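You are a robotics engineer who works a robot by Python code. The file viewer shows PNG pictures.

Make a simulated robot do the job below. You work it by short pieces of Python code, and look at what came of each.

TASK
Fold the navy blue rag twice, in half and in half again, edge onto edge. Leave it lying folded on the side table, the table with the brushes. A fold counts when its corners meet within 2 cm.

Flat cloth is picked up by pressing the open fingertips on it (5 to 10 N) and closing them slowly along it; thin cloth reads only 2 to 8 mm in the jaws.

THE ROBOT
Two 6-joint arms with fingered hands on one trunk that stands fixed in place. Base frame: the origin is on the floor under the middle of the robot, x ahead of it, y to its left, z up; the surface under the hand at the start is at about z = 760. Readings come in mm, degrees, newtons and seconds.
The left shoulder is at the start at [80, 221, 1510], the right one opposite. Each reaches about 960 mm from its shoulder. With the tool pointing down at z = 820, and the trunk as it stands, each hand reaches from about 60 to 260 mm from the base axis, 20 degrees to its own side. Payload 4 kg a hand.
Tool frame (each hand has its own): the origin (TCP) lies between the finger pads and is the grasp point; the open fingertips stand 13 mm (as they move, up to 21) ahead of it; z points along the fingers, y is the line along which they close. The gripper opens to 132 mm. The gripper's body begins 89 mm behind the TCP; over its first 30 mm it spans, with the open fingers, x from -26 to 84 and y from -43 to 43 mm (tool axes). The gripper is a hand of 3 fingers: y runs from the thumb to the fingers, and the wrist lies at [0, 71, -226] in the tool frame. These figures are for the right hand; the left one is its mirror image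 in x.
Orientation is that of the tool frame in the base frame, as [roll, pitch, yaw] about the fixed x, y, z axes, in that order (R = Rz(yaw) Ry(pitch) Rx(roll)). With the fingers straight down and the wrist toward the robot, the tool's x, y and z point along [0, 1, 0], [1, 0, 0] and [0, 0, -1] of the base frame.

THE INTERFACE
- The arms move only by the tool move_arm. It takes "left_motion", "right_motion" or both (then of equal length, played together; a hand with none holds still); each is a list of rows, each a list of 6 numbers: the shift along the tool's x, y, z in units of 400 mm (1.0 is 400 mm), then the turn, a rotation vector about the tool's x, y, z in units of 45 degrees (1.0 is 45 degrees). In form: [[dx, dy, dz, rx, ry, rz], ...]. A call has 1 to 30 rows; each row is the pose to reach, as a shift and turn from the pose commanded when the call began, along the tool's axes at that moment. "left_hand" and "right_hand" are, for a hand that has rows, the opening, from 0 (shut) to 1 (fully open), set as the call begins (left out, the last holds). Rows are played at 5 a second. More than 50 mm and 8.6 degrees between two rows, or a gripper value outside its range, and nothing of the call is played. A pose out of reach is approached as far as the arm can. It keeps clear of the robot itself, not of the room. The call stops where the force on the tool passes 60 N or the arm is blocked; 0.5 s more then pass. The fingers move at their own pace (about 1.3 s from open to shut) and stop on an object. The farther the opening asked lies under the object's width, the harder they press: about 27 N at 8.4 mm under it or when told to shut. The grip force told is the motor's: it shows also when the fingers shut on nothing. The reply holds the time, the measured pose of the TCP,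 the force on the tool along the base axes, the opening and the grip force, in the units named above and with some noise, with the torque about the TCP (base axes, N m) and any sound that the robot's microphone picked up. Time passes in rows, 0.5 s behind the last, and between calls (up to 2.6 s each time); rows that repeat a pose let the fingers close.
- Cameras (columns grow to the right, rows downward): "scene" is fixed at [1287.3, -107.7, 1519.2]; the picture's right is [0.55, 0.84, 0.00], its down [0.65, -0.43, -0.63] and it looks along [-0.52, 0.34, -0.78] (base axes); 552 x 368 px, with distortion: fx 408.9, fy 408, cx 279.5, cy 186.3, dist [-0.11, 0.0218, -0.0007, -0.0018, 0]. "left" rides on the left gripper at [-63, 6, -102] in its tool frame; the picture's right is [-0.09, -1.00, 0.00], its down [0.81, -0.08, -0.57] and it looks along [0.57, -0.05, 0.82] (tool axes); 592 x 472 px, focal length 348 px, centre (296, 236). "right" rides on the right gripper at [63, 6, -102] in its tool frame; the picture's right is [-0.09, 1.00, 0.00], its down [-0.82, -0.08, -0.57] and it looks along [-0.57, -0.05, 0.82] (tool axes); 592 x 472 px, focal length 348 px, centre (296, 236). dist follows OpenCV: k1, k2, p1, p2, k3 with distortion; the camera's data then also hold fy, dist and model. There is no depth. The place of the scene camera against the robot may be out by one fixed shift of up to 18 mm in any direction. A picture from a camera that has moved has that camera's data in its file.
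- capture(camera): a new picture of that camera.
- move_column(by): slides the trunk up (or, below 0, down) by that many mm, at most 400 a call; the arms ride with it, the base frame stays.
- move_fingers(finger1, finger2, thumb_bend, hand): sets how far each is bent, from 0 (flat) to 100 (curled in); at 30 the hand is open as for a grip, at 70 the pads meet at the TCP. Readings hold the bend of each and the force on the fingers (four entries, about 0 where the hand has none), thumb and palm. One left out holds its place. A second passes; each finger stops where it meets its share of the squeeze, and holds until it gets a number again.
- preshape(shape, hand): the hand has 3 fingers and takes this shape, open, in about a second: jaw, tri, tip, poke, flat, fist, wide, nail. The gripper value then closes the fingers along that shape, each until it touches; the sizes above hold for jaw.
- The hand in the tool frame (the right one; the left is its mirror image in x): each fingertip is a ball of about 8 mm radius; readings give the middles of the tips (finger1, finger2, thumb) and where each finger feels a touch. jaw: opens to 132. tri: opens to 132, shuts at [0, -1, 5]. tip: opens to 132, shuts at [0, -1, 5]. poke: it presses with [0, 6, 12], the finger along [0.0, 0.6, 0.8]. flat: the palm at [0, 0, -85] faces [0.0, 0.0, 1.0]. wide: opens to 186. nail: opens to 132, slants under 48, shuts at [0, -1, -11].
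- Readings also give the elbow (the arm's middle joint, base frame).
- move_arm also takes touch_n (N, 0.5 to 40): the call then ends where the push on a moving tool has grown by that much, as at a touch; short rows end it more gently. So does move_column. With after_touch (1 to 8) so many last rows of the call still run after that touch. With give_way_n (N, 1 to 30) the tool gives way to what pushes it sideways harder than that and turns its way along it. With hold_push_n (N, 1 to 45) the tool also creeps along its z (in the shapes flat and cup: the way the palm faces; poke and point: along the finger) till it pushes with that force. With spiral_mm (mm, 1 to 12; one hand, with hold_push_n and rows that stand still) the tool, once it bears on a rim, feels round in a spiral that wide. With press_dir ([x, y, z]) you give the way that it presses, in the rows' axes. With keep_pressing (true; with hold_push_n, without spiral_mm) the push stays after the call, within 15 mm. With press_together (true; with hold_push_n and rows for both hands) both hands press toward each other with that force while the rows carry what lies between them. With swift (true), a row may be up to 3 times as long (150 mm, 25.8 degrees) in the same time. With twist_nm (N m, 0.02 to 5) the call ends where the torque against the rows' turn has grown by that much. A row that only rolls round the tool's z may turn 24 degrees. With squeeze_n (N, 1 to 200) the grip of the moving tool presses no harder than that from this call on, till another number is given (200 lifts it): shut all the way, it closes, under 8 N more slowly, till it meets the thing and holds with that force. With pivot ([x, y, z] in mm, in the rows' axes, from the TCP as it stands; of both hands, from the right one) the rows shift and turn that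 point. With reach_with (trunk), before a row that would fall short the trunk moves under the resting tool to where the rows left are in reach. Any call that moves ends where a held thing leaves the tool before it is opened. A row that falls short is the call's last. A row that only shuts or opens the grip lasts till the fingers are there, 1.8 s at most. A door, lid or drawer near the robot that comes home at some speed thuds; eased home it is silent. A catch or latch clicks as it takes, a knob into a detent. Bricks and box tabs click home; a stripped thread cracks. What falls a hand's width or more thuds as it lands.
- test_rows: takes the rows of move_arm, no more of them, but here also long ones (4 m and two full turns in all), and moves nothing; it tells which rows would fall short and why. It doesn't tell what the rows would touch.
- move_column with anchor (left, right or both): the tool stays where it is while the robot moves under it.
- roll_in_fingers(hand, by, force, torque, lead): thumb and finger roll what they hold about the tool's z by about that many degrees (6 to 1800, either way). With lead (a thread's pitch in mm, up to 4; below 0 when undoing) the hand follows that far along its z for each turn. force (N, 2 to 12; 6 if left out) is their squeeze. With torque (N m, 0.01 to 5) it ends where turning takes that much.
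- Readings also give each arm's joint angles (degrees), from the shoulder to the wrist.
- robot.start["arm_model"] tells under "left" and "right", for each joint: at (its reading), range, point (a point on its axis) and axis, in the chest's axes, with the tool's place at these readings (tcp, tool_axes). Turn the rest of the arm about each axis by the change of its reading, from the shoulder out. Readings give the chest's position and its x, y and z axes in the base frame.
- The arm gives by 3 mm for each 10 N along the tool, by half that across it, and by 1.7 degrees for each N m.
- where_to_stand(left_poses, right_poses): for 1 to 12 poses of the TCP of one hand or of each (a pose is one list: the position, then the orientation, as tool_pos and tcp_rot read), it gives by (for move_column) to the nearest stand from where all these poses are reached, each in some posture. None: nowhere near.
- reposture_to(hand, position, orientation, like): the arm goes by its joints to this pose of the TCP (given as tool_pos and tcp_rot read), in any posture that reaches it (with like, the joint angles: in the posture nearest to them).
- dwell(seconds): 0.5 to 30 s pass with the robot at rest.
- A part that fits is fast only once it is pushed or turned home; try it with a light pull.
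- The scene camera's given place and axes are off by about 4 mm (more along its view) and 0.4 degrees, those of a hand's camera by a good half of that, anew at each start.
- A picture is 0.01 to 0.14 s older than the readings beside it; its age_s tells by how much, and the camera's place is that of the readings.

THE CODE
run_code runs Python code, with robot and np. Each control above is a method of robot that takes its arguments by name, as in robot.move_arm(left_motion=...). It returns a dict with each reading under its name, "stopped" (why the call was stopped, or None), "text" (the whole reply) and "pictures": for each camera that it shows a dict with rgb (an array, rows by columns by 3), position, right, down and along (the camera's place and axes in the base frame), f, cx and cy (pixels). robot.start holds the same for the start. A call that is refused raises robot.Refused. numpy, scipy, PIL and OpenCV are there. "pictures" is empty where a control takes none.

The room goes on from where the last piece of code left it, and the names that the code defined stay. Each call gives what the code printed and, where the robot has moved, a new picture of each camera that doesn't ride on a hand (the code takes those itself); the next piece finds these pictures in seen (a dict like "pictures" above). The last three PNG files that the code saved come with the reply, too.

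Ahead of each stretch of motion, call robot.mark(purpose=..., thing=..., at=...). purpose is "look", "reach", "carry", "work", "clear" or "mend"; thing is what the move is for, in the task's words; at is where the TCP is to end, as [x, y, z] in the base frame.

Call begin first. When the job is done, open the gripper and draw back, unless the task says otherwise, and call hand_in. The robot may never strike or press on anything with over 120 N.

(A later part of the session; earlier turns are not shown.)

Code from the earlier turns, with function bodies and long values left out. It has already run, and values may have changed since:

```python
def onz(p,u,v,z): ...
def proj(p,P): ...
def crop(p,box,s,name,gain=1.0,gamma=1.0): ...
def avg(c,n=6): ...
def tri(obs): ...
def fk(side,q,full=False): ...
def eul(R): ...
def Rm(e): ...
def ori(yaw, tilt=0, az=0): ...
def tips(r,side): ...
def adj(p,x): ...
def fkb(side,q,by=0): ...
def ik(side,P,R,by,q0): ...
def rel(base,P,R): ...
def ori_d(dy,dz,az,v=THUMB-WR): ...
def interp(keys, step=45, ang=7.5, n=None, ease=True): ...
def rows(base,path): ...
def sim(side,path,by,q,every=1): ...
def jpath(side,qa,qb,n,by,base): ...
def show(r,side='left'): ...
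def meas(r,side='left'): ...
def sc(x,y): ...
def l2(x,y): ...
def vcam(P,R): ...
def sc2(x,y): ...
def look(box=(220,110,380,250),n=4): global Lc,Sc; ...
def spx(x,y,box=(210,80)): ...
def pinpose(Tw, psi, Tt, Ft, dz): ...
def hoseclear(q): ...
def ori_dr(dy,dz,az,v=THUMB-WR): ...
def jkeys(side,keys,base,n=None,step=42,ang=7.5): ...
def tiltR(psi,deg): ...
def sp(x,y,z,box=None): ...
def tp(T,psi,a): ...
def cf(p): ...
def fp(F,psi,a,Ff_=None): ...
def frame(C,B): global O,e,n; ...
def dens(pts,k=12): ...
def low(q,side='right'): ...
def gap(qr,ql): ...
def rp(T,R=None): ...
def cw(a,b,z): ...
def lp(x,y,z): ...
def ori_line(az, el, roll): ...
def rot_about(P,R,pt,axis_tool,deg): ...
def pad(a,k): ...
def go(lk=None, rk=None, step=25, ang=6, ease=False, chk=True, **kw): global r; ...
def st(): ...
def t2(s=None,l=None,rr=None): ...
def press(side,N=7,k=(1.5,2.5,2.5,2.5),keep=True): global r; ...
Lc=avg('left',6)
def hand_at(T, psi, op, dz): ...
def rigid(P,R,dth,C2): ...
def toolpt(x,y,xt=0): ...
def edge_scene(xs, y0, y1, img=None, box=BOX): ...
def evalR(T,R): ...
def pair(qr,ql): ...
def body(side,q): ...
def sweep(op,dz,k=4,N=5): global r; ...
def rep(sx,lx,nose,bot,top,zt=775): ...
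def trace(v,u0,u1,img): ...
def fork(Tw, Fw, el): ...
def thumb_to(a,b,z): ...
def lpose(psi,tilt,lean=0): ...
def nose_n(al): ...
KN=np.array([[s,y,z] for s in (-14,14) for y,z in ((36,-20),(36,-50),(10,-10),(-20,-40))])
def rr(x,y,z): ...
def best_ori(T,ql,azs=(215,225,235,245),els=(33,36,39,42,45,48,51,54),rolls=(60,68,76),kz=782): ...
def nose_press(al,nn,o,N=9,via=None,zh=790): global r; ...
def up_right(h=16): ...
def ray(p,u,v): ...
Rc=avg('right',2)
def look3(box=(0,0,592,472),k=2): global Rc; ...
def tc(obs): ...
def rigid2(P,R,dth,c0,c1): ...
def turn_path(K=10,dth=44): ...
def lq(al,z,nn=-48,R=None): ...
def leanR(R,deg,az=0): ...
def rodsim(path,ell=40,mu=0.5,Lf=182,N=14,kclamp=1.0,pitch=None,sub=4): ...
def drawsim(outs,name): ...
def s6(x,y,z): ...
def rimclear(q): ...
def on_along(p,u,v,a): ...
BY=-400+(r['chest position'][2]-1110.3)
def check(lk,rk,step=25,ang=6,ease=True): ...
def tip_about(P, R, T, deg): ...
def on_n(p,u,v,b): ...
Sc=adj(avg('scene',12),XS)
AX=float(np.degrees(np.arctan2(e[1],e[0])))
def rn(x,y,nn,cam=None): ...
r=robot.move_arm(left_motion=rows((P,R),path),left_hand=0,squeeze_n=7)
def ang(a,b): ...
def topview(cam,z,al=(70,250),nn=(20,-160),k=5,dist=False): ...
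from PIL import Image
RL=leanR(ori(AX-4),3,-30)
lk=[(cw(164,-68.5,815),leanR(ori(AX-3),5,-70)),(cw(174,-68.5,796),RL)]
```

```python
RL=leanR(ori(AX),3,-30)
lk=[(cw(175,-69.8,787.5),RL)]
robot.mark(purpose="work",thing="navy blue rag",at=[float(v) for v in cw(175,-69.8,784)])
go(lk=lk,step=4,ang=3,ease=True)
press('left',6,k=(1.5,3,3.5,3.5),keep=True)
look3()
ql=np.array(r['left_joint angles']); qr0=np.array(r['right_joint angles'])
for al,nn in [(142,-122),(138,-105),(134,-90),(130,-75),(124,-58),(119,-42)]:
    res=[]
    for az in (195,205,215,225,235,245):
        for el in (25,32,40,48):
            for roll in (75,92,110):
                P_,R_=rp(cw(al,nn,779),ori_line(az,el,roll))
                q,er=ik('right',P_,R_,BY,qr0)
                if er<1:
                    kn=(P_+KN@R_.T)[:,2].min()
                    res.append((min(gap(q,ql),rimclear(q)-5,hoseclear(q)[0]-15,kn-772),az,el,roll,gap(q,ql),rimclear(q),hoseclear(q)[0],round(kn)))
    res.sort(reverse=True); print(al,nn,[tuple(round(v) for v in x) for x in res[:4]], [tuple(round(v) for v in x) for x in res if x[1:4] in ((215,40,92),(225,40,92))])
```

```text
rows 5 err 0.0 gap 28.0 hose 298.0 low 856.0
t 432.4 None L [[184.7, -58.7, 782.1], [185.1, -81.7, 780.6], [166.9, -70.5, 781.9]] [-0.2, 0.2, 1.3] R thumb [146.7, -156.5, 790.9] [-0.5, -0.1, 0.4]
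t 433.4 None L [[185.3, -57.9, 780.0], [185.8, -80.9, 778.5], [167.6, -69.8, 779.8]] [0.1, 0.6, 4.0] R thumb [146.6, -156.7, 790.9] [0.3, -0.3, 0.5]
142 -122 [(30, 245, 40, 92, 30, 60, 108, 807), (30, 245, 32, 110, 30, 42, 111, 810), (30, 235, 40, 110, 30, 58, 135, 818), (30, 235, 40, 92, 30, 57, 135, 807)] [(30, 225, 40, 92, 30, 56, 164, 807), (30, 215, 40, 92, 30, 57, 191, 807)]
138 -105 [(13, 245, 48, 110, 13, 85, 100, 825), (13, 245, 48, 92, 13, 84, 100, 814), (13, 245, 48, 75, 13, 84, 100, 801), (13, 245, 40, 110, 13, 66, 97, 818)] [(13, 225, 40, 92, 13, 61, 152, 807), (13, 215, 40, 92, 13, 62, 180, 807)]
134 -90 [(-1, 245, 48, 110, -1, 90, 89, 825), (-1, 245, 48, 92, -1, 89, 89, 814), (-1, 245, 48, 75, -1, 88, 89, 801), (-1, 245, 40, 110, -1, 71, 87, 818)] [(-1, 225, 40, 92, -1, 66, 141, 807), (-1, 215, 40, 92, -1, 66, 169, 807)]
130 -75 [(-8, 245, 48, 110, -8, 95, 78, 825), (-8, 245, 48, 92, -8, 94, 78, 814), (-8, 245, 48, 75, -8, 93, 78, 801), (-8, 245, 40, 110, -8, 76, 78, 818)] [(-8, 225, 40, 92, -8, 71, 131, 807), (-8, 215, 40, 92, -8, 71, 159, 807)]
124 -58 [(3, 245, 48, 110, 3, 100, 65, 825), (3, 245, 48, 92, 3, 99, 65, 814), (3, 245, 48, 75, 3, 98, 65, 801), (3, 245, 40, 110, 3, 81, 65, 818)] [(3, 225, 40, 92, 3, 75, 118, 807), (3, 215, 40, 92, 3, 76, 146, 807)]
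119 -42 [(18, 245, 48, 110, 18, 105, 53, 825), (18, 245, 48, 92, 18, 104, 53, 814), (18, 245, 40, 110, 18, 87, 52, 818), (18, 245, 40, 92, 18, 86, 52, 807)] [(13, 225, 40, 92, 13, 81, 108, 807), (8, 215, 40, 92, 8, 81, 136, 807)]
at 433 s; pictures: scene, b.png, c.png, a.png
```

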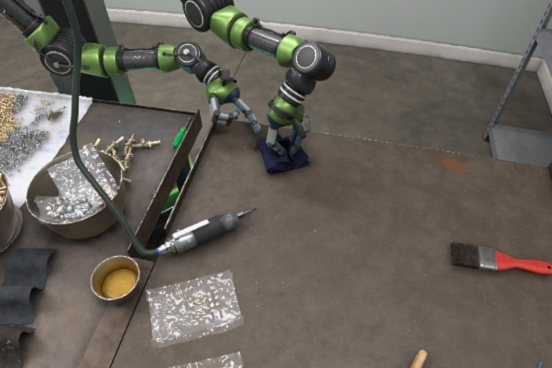

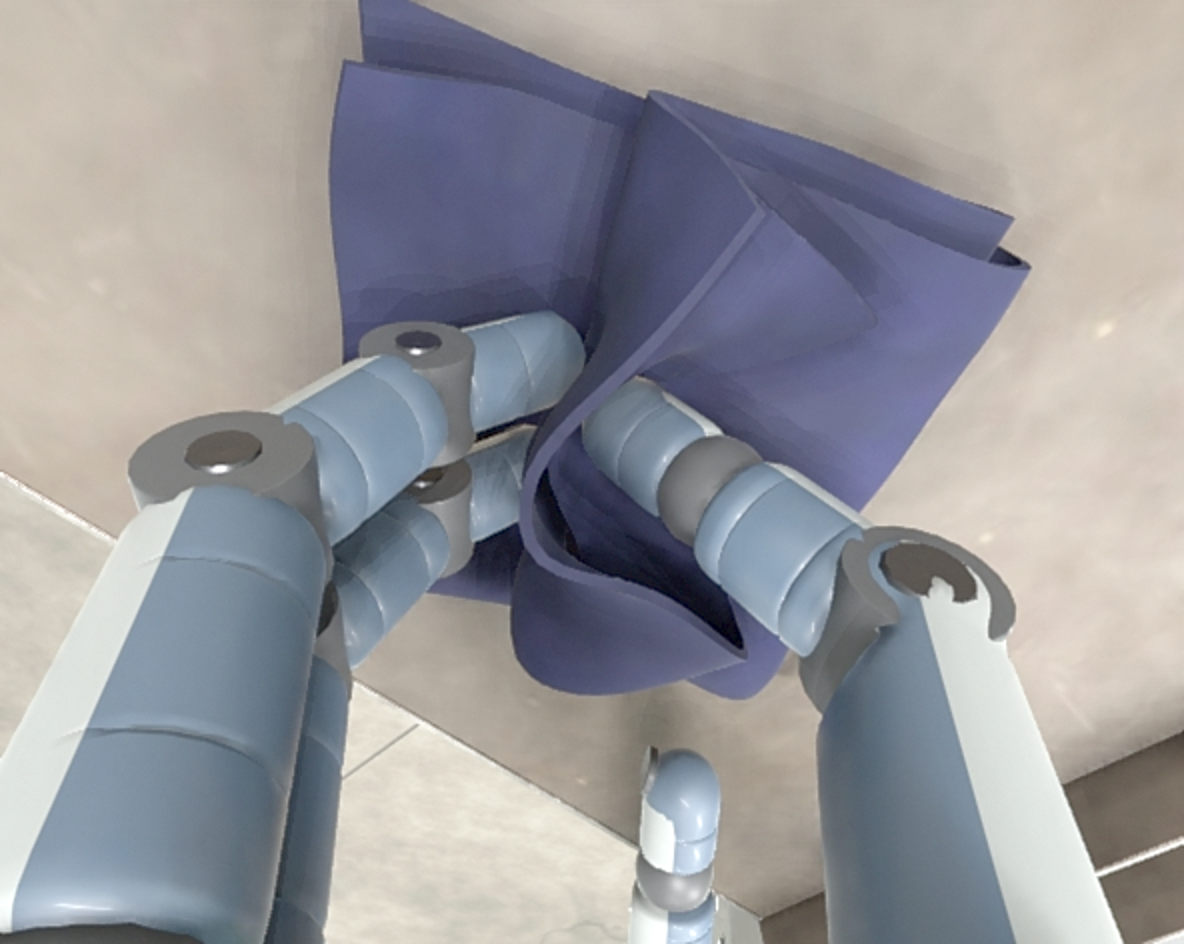

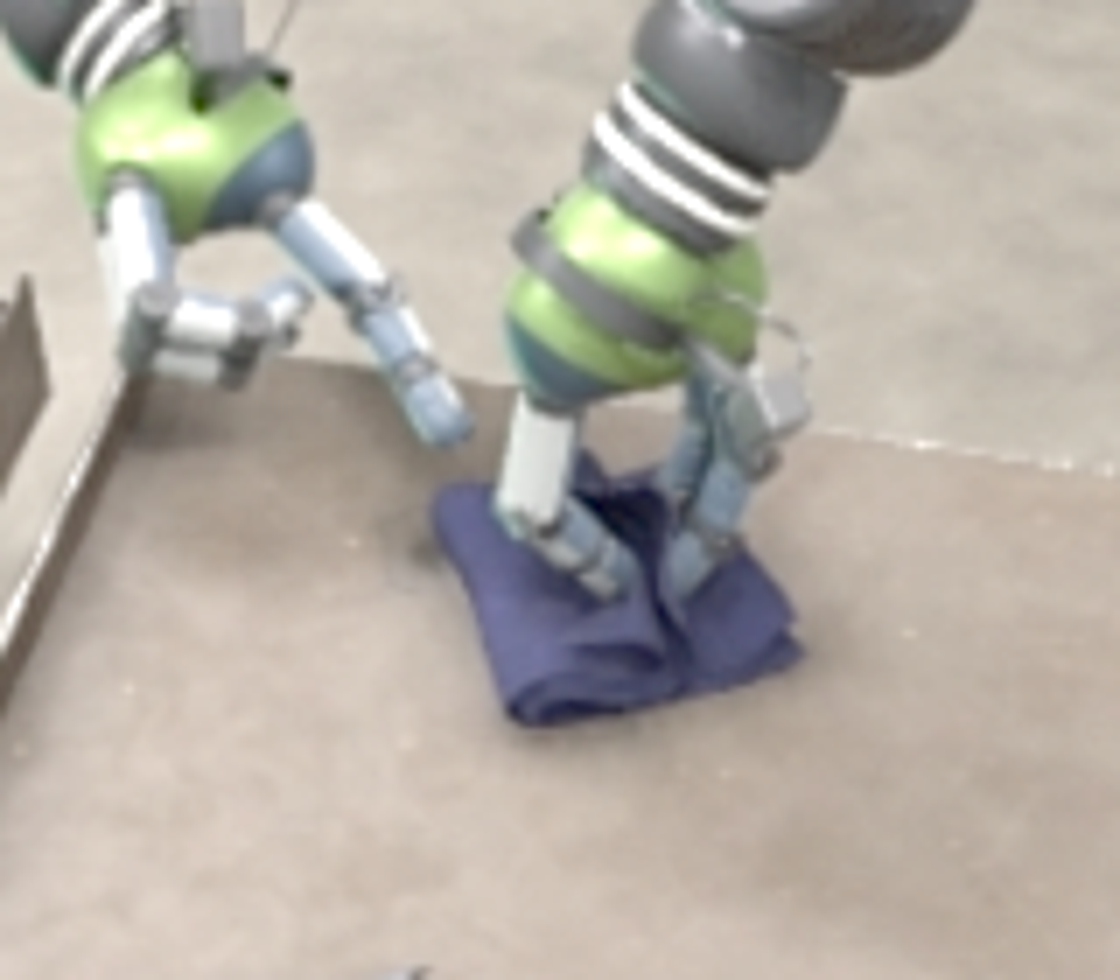

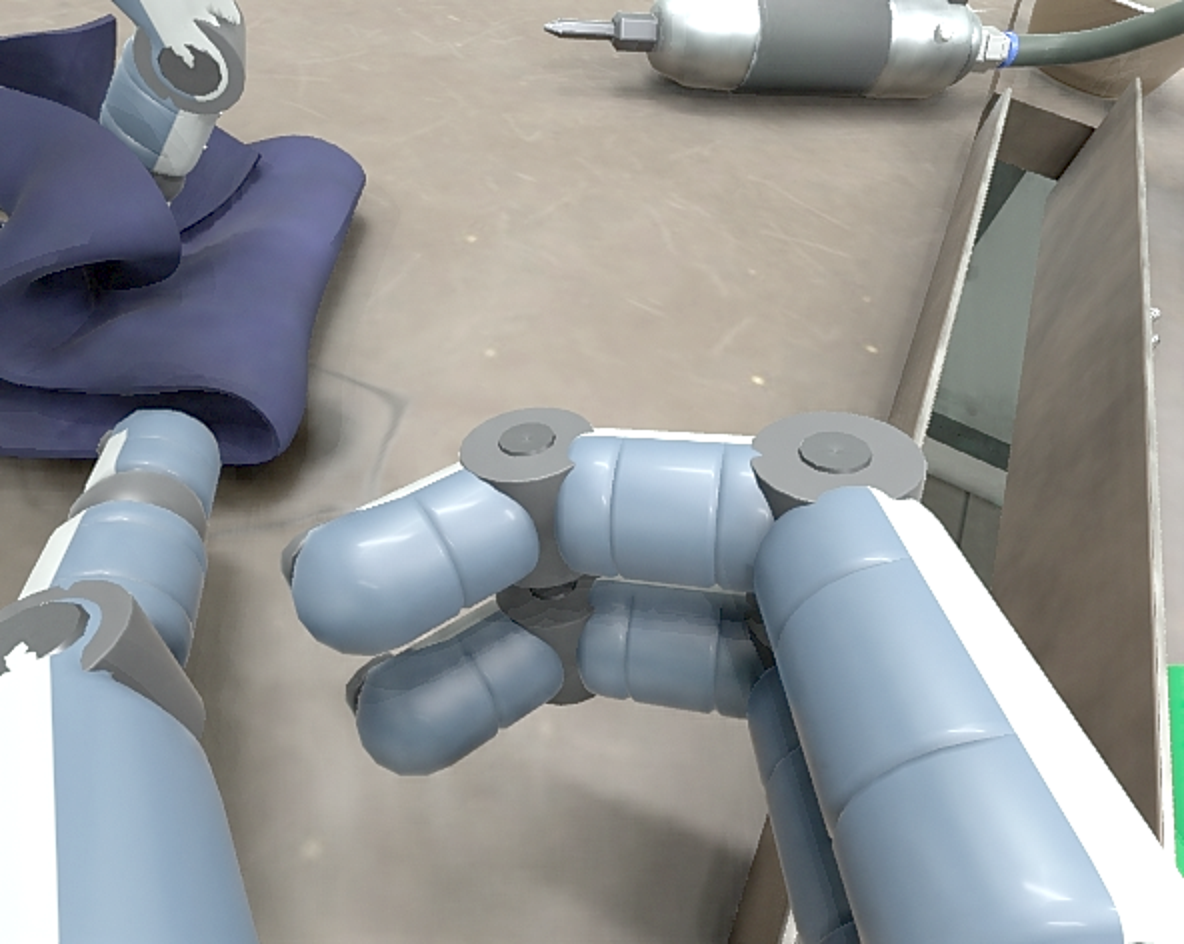

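```python
print('NR',t2(l=(745,657),rr=(150,287)),t2(l=(745,657),rr=(177,268)),t2(l=(745,657),rr=(120,288)))
print('tail hem',t2(l=(640,690),rr=(80,265)))
print('flap hem top',t2(l=(735,699),rr=(220,395)),t2(l=(700,688),rr=(160,391)))
print('hem nose',t2(s=(431,515),rr=(302,418)))
print('outer nose',t2(s=(505,708),l=(1030,267)),'inner',t2(s=(533,718),l=(1015,218)),'A',t2(s=(797,620),l=(344,61)))
Ro=ori_line(212,36,92)
rk=[rp(cw(148,-146,802),ori_line(200,28,92)),rp(cw(148,-123,800),Ro),rp(cw(144,-122,790),Ro),rp(cw(137,-122,781),Ro)]
_=check(None,rk,step=10,ang=6)
```

```text
NR ([150.1, -110.2, 797.0], 5.8) ([147.8, -107.5, 798.5], 2.7) ([152.8, -110.3, 797.9], 8.4)
tail hem ([165.2, -112.2, 802.8], 0.7)
flap hem top ([141.8, -133.5, 786.4], 2.5) ([151.5, -131.0, 786.6], 4.0)
hem nose ([129.5, -132.4, 774.2], 1.0)
outer nose ([106.7, -37.4, 774.4], 0.9) inner ([112.7, -29.5, 774.1], 1.5) A ([214.0, -17.9, 779.7], 0.2)
[176.0, -70.0, 785.0] [146.0, -156.0, 793.0] 0.0 0.0 (26, 'fa7') low 858 rim 27 hose 293 kn 805
[176.0, -70.0, 785.0] [147.0, -154.0, 797.0] 0.0 0.0 (23, 'fa7') low 857 rim 33 hose 285 kn 810
[176.0, -70.0, 785.0] [147.0, -150.0, 801.0] 0.0 0.0 (20, 'fa7') low 857 rim 41 hose 275 kn 816
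[176.0, -70.0, 785.0] [148.0, -145.0, 802.0] 0.0 0.0 (22, 'fa7') low 858 rim 47 hose 264 kn 819
[176.0, -70.0, 785.0] [149.0, -139.0, 802.0] 0.0 0.0 (28, 'fa7') low 859 rim 52 hose 250 kn 820
[176.0, -70.0, 785.0] [149.0, -132.0, 802.0] 0.0 0.0 (36, 'fa7') low 862 rim 58 hose 236 kn 822
[176.0, -70.0, 785.0] [149.0, -126.0, 801.0] 0.0 0.0 (37, 'thumb') low 865 rim 62 hose 222 kn 823
[176.0, -70.0, 785.0] [148.0, -122.0, 800.0] 0.0 0.0 (35, 'thumb') low 867 rim 66 hose 209 kn 824
[176.0, -70.0, 785.0] [147.0, -122.0, 798.0] 0.0 0.0 (35, 'thumb') low 867 rim 65 hose 204 kn 822
[176.0, -70.0, 785.0] [143.0, -122.0, 788.0] 0.0 0.0 (33, 'thumb') low 865 rim 56 hose 204 kn 813
[176.0, -70.0, 785.0] [139.0, -122.0, 783.0] 0.0 0.0 (32, 'thumb') low 863 rim 50 hose 203 kn 807
[176.0, -70.0, 785.0] [137.0, -122.0, 781.0] 0.0 0.0 (33, 'thumb') low 862 rim 47 hose 203 kn 805
at 433 s; pictures: none, as the robot has not moved
```

```python
Ro=ori_line(212,36,92)
rk=[rp(cw(148,-146,802),ori_line(200,28,92)),rp(cw(149,-128,799),Ro),rp(cw(143,-126,789),Ro),rp(cw(136.5,-125,782),Ro)]
robot.mark(purpose="work",thing="navy blue rag",at=[float(v) for v in rp(cw(136.5,-125,777),Ro)[0]])
go(rk=rk,step=9,ang=6,ease=True)
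look3()
```

```text
rows 12 err 0.0 gap 16.0 hose 204.0 low 857.0
t 436.2 None L [[185.7, -57.6, 779.4], [185.8, -80.8, 778.3], [167.8, -69.8, 781.0]] [0.3, 0.9, 6.0] R thumb [138.1, -123.8, 782.5] [-1.1, -0.1, 0.6]
at 436 s; pictures: scene, b.png, c.png, a.png
```

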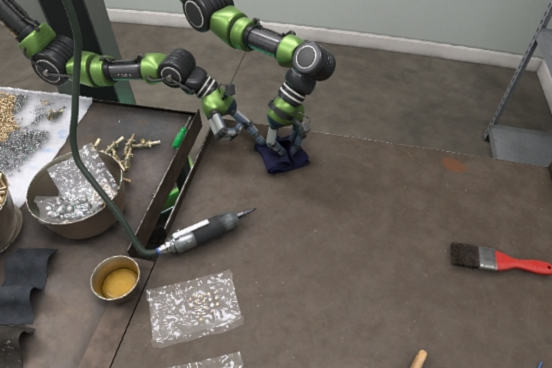

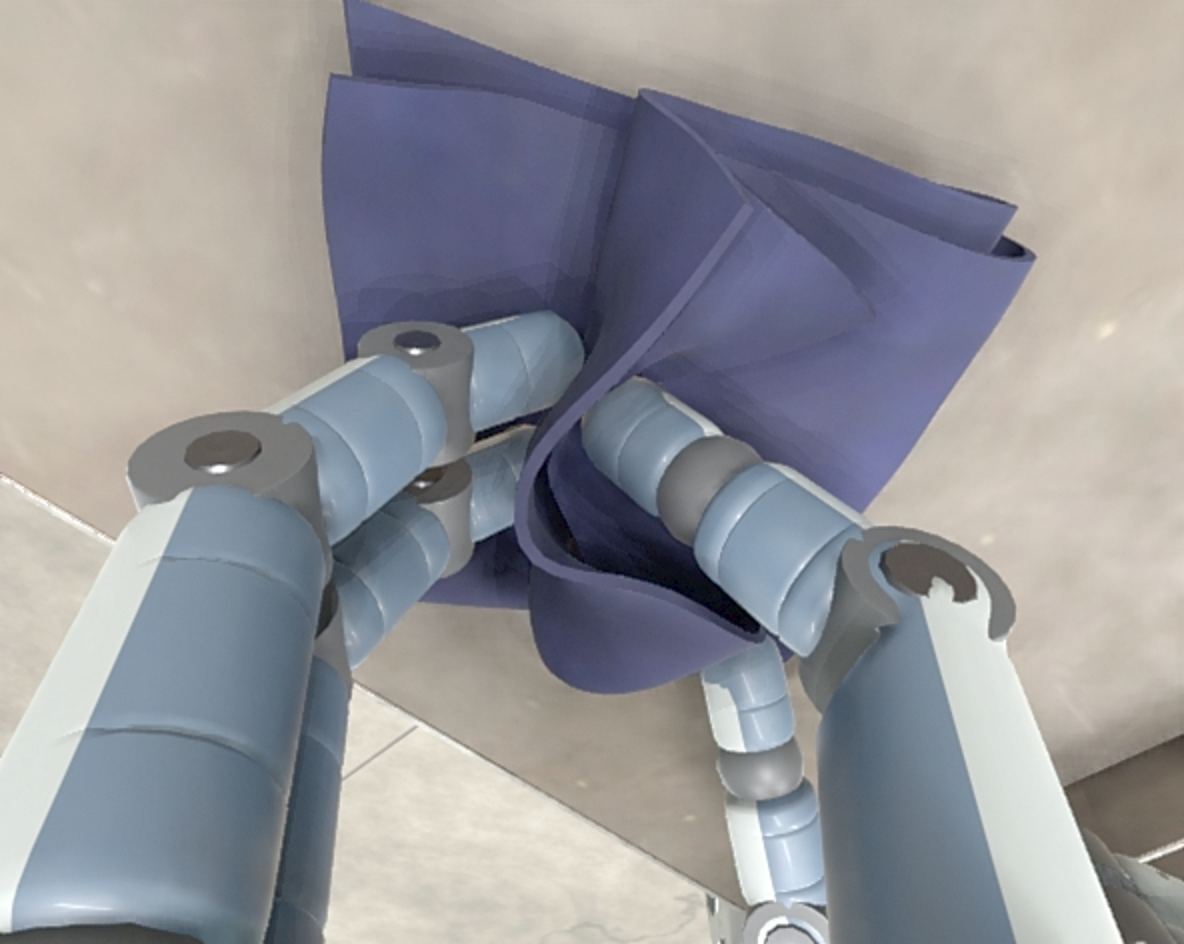

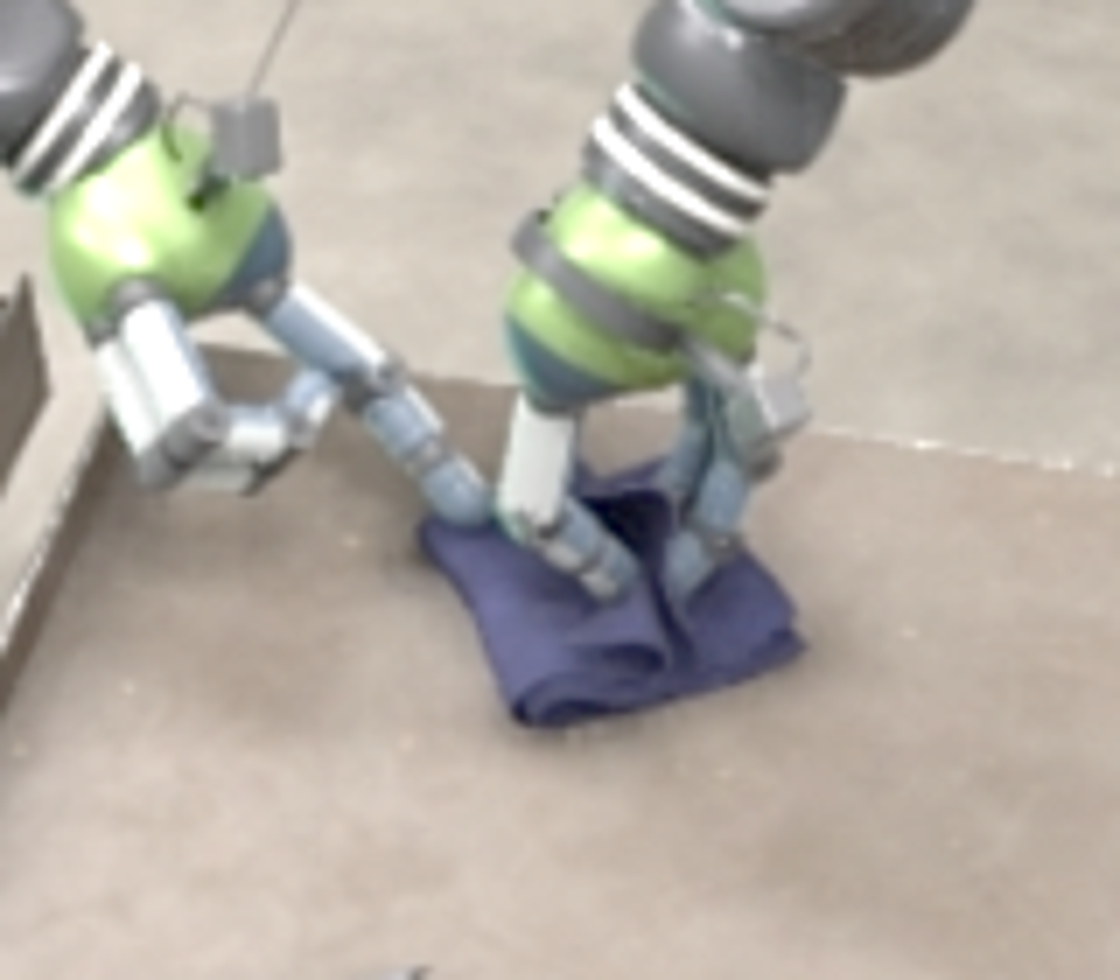

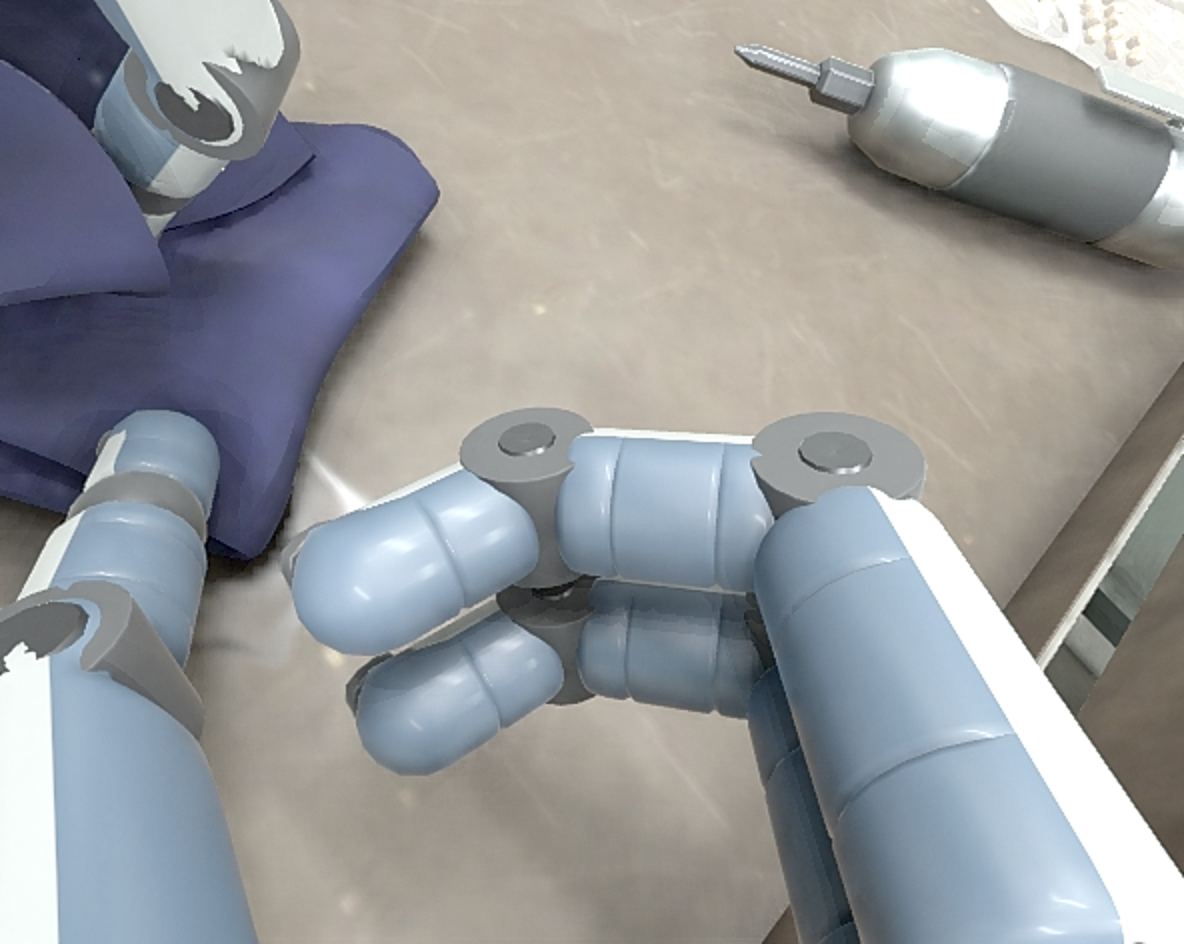

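```python
print('hem nose',t2(s=(418,532),rr=(255,556)))
print('nose',[rr(*p,770).tolist() for p in [(440,193),(385,290),(325,375),(295,470),(262,553)]])
print('outer nose',t2(s=(508,706),l=(1035,259)),'inner',t2(s=(535,718),l=(1018,206)),'A',t2(s=(797,620),l=(330,75)),'B',cf(sp(809,648,773)))
print('NR',t2(l=(763,640),rr=(168,292)))
print('hem base',[lp(*p,770).tolist() for p in [(425,601),(527,609)]],[rr(*p,768).tolist() for p in [(0,497),(65,513),(215,548)]],'flap',[rr(*p,776).tolist() for p in [(0,440),(85,475)]])
```

```text
hem nose ([124.4, -134.0, 766.4], 0.8)
nose [[109.8, -29.1, 770.0], [115.8, -64.6, 770.0], [122.7, -91.6, 770.0], [122.3, -115.4, 770.0], [123.2, -134.1, 770.0]]
outer nose ([107.5, -36.0, 775.8], 0.5) inner ([113.3, -28.2, 774.5], 0.9) A ([216.3, -20.2, 776.5], 0.7) B [213.9  -9.5 773. ]
NR ([144.4, -99.8, 800.7], 0.3)
hem base [[209.4, -123.0, 770.0], [186.4, -124.0, 770.0]] [[171.2, -131.8, 768.0], [159.8, -132.6, 768.0], [132.3, -134.2, 768.0]] flap [[171.3, -123.6, 776.0], [155.7, -127.2, 776.0]]
at 436 s; pictures: none, as the robot has not moved
```

```python
P,R=meas(r,'right'); d=cw(136,-123,777)-tips(r,'right')[2]
robot.mark(purpose="work",thing="navy blue rag",at=[float(v) for v in P+d])
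r=robot.move_arm(right_motion=rows((P,R),[(P+d*0.6,R)]+[(P+d,R)]*4),hold_push_n=10,press_dir=(R.T@np.array([0,0,-1.])).tolist(),keep_pressing=True); st()
robot.mark(purpose="work",thing="navy blue rag",at=[float(v) for v in meas(r,'left')[0]])
r=robot.move_fingers(finger1=30,finger2=30,thumb_bend=70,hand='left'); st()
look3()
```

```text
t 437.4 None L [[185.4, -58.0, 779.4], [185.6, -81.3, 778.3], [167.6, -70.3, 781.0]] [-0.2, 1.3, 4.5] R thumb [138.4, -122.2, 776.2] [-1.0, 1.1, 9.2]
t 438.8 None L [[212.1, -57.4, 774.6], [206.8, -82.7, 772.6], [166.3, -70.9, 780.8]] [0.4, -1.1, 3.3] R thumb [138.2, -122.1, 776.1] [-0.8, 0.9, 10.2]
at 440 s; pictures: scene, b.png, c.png, a.png
```

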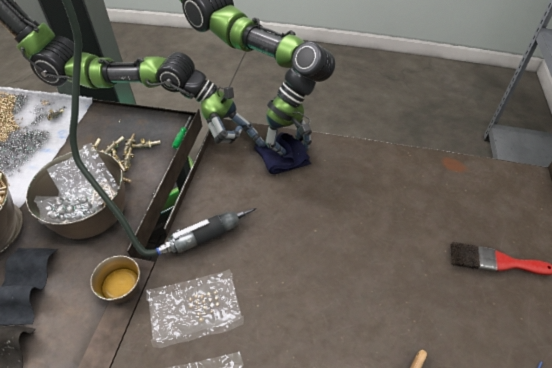

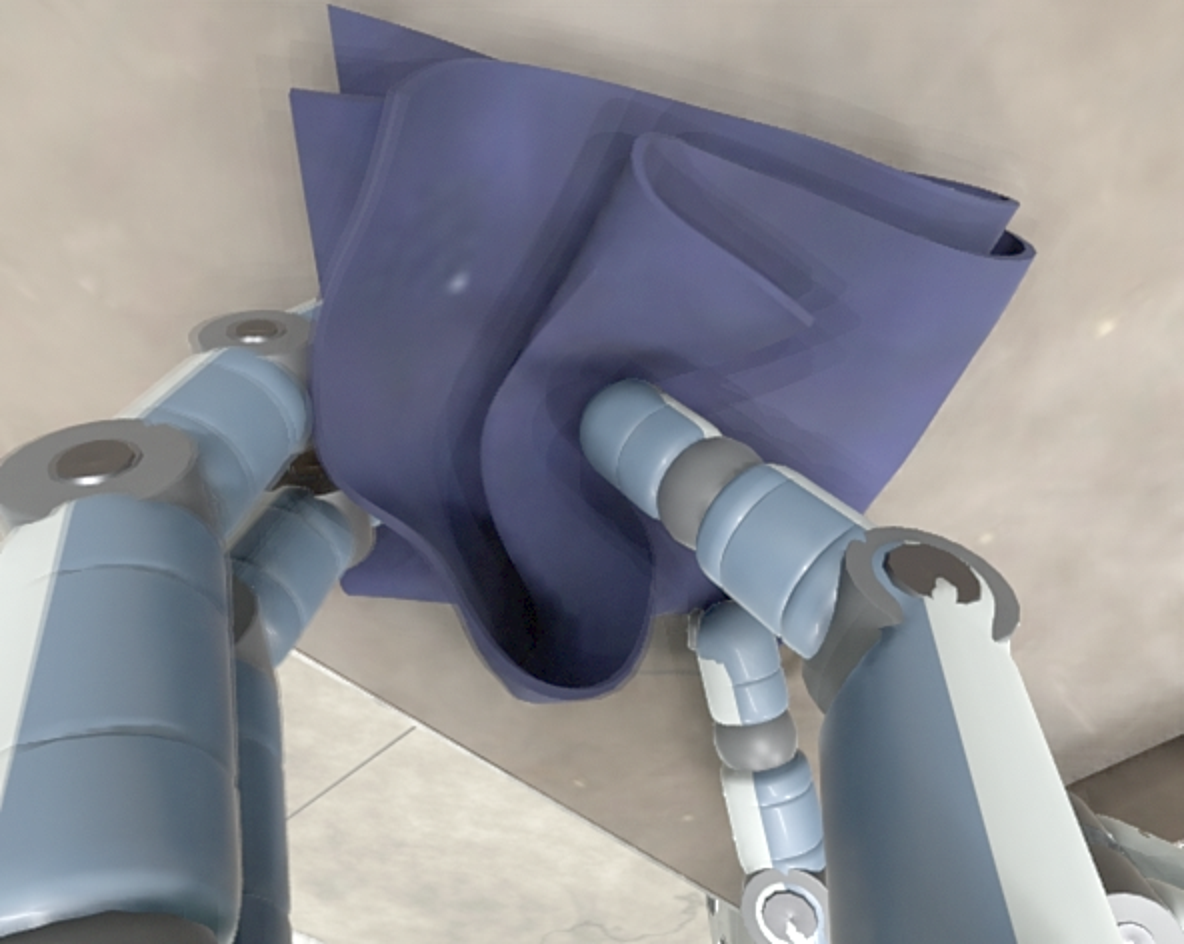

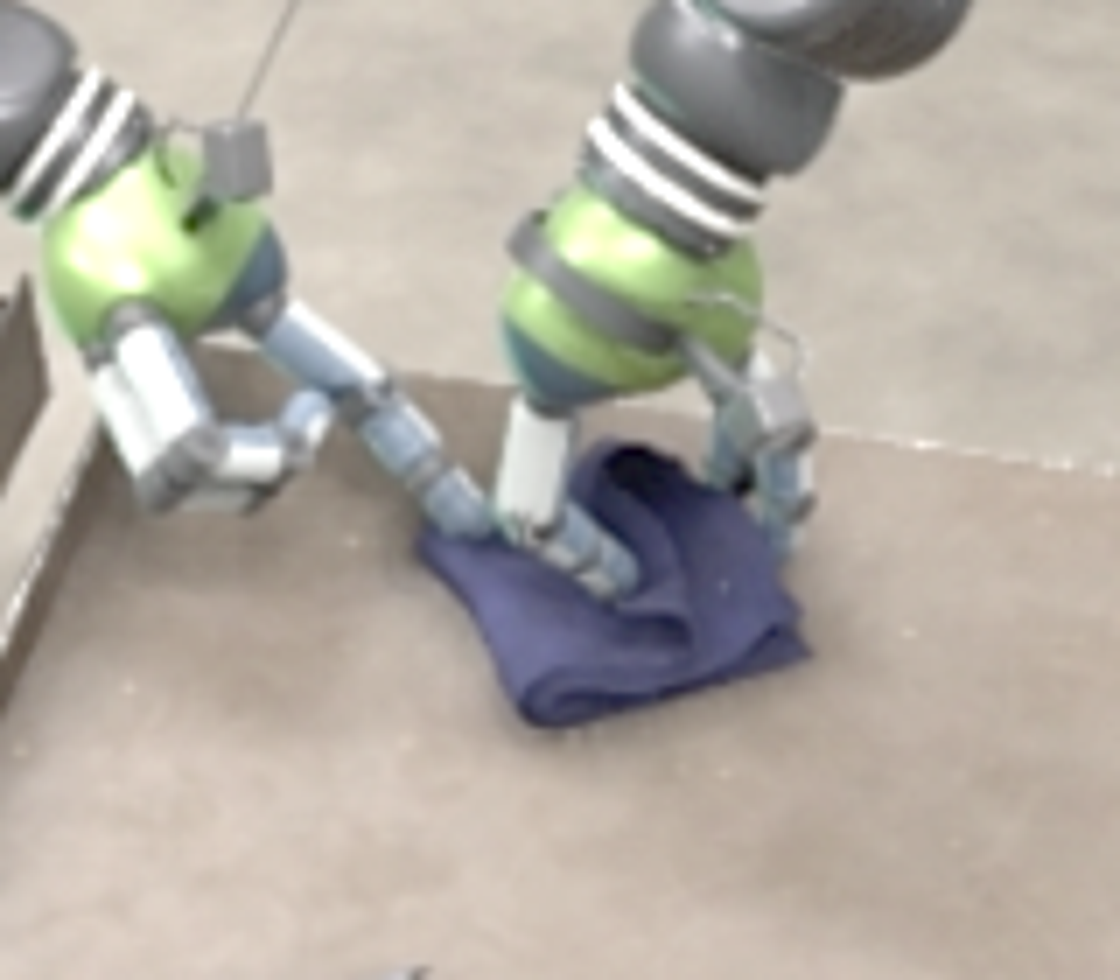

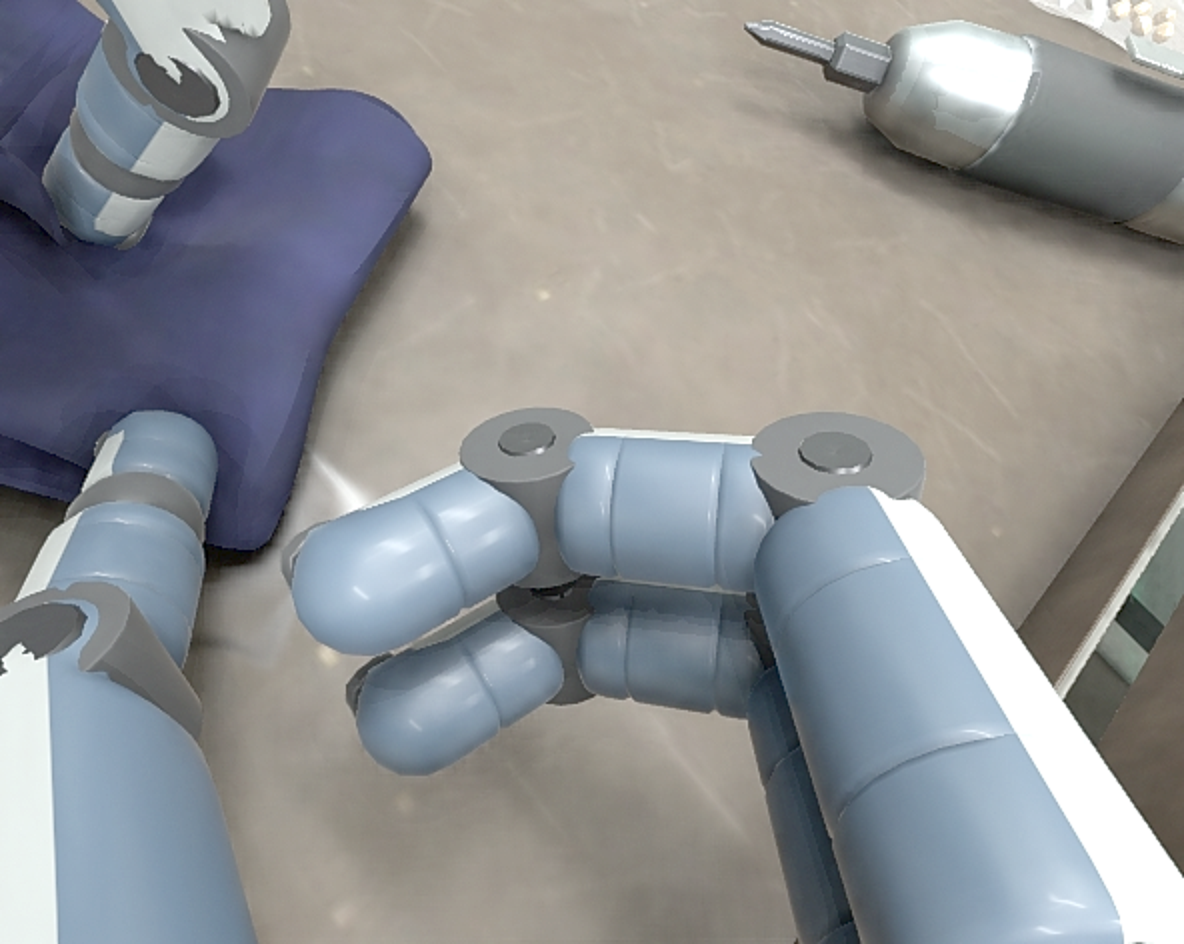

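```python
c_=robot.capture(camera='left'); print(c_['text'][:1500])
look3()
```

```text
taken
at 440 s; pictures: b.png, c.png, a.png
```

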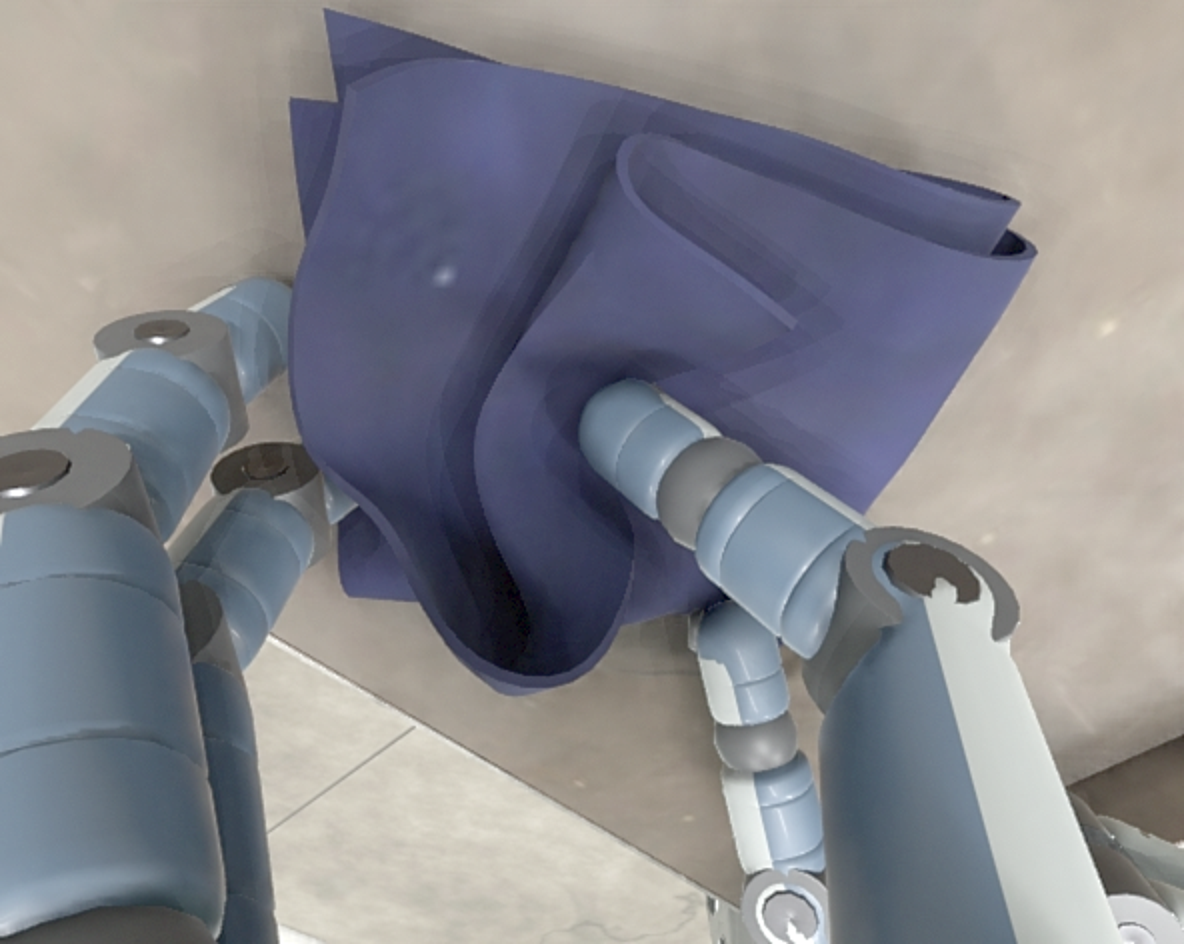

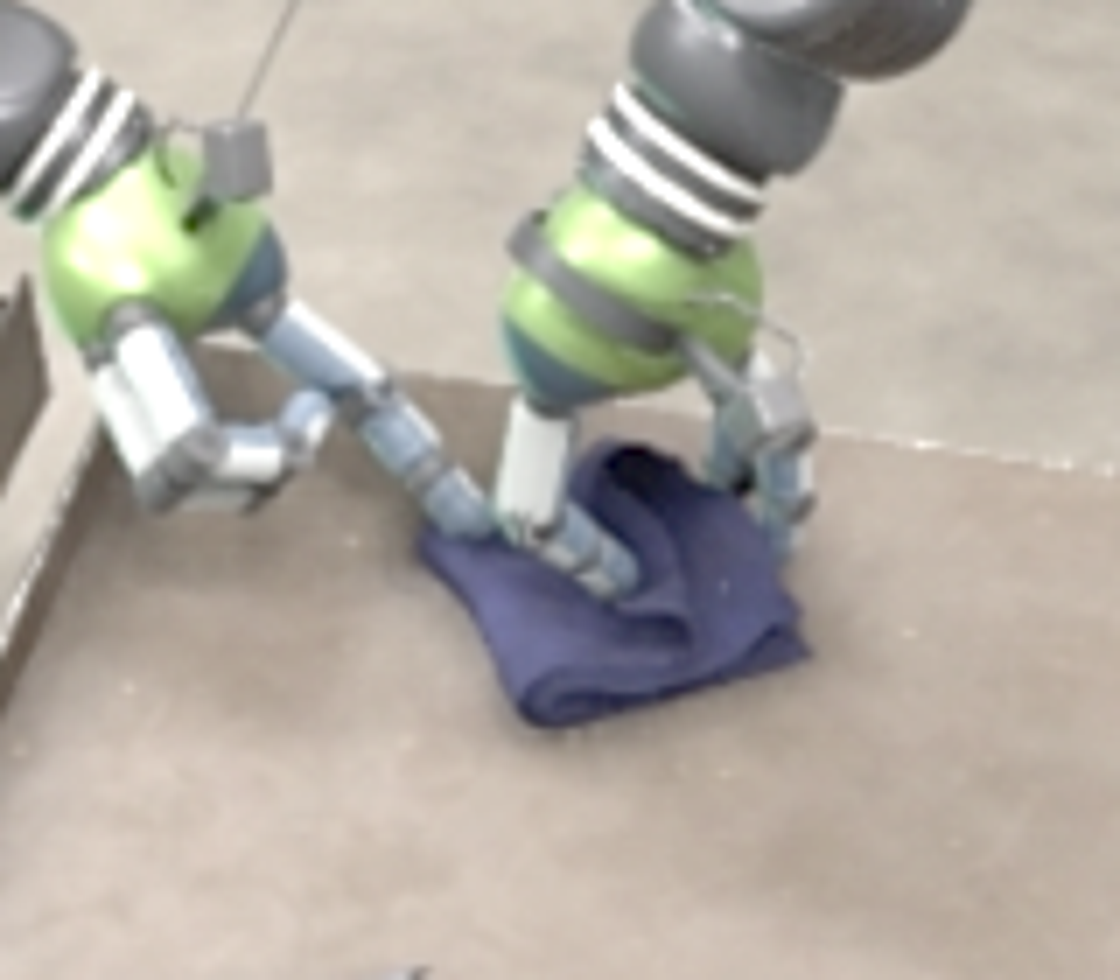

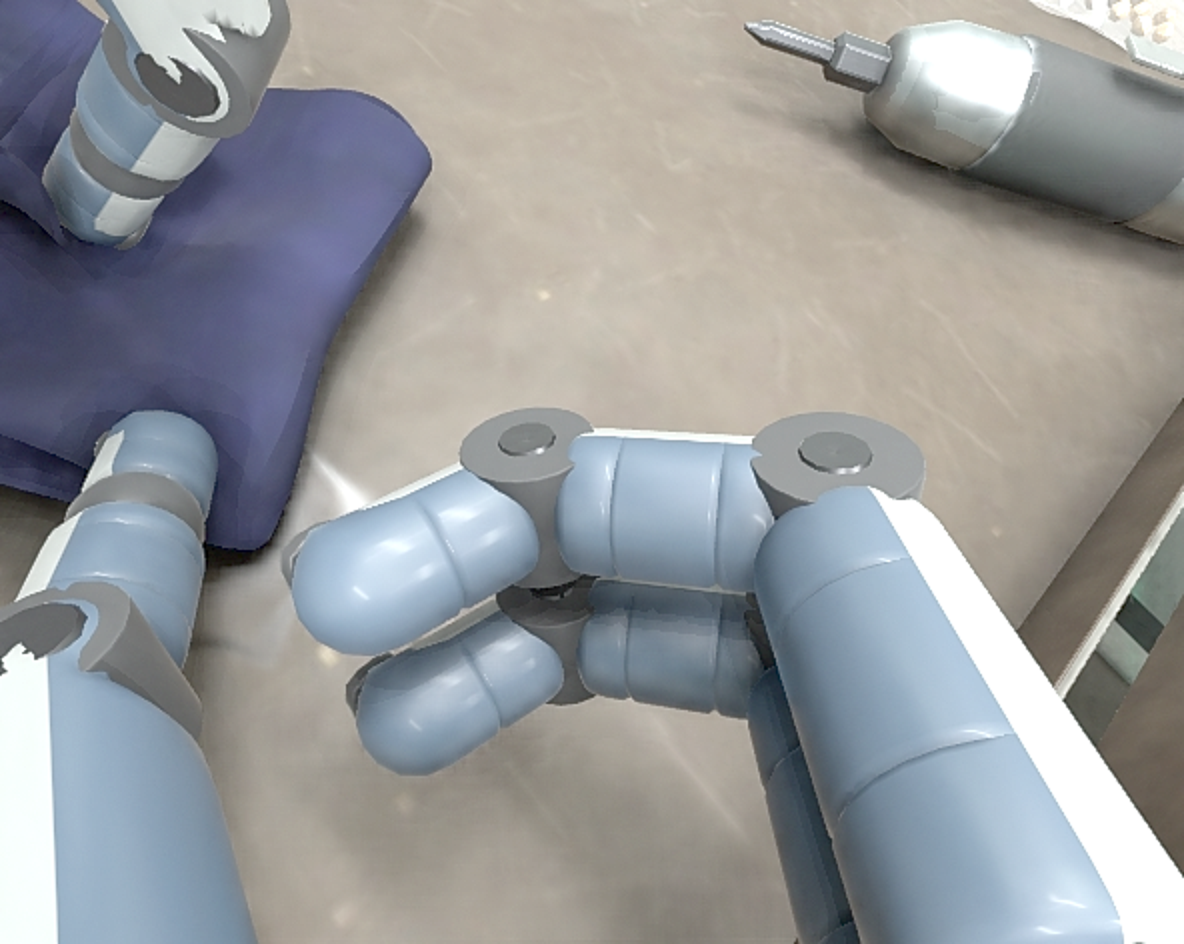

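```python
r=robot.dwell(seconds=0.5); st(); show(r,'left')
print([ (k,r[k]) for k in r if k.startswith('left') and ('bend' in k or 'touch' in k or 'grip' in k)])
print('C',t2(l=(795,328),s=(617,615)))
print('D',t2(l=(352,92),s=(778,625)),'A',t2(l=(290,99),s=(803,617)),'B',t2(l=(324,9),s=(812,655)))
print('NR',t2(l=(510,692),s=(605,442)),'NL',[lp(343,595,z).tolist() for z in (770,776)])
```

```text
t 440.1 None L [[241.6, -58.2, 776.3], [230.6, -81.5, 774.2], [166.7, -71.0, 780.4]] [0.4, -0.4, 3.5] R thumb [138.3, -122.1, 776.2] [-3.0, 0.7, 10.7]
t 440.1 stopped None
  tool_pos [711.5, 305.2, 783.9]
  tcp_rot [-178.7, 2.6, 176.3]
  contact_force [0.4, -0.4, 3.5]
  grip_width 60.8
  finger_force 0.1
  finger forces [0.0, 0.0, 0.1, 0.0, 0.0, 0.0]
  fingertips [[-12.0, 67.0, 6.6], [11.3, 55.9, 7.9], [0.3, -8.0, 3.7]]
  joint angles [14.4, 47.2, 0.0, 47.4, 40.9, -103.4, 77.6]
  elbow [371.2, 295.1, 1017.0]
  tips [[728.1, 371.1, 776.3], [704.2, 361.5, 774.2], [710.8, 297.1, 780.4]] chest [2.6, 1.0, 1246.3]
[('left_grip_width', 60.8), ('left_bend', [34.0, 40.0, 70.0])]
C ([151.0, -40.1, 797.0], 2.6)
D ([210.6, -21.5, 776.1], 1.9) A ([221.1, -23.0, 773.1], 1.0) B ([217.8, -11.7, 765.5], 0.5)
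NR ([185.9, -105.2, 807.5], 0.8) NL [[225.7, -121.3, 770.0], [223.5, -115.6, 776.0]]
at 440 s; pictures: scene
```

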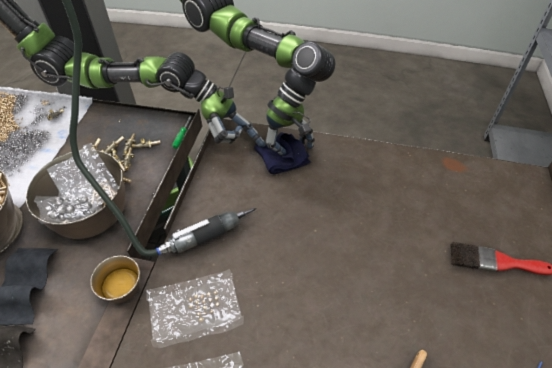

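```python
look3()
```

```text
at 440 s; pictures: b.png, c.png, a.png
```

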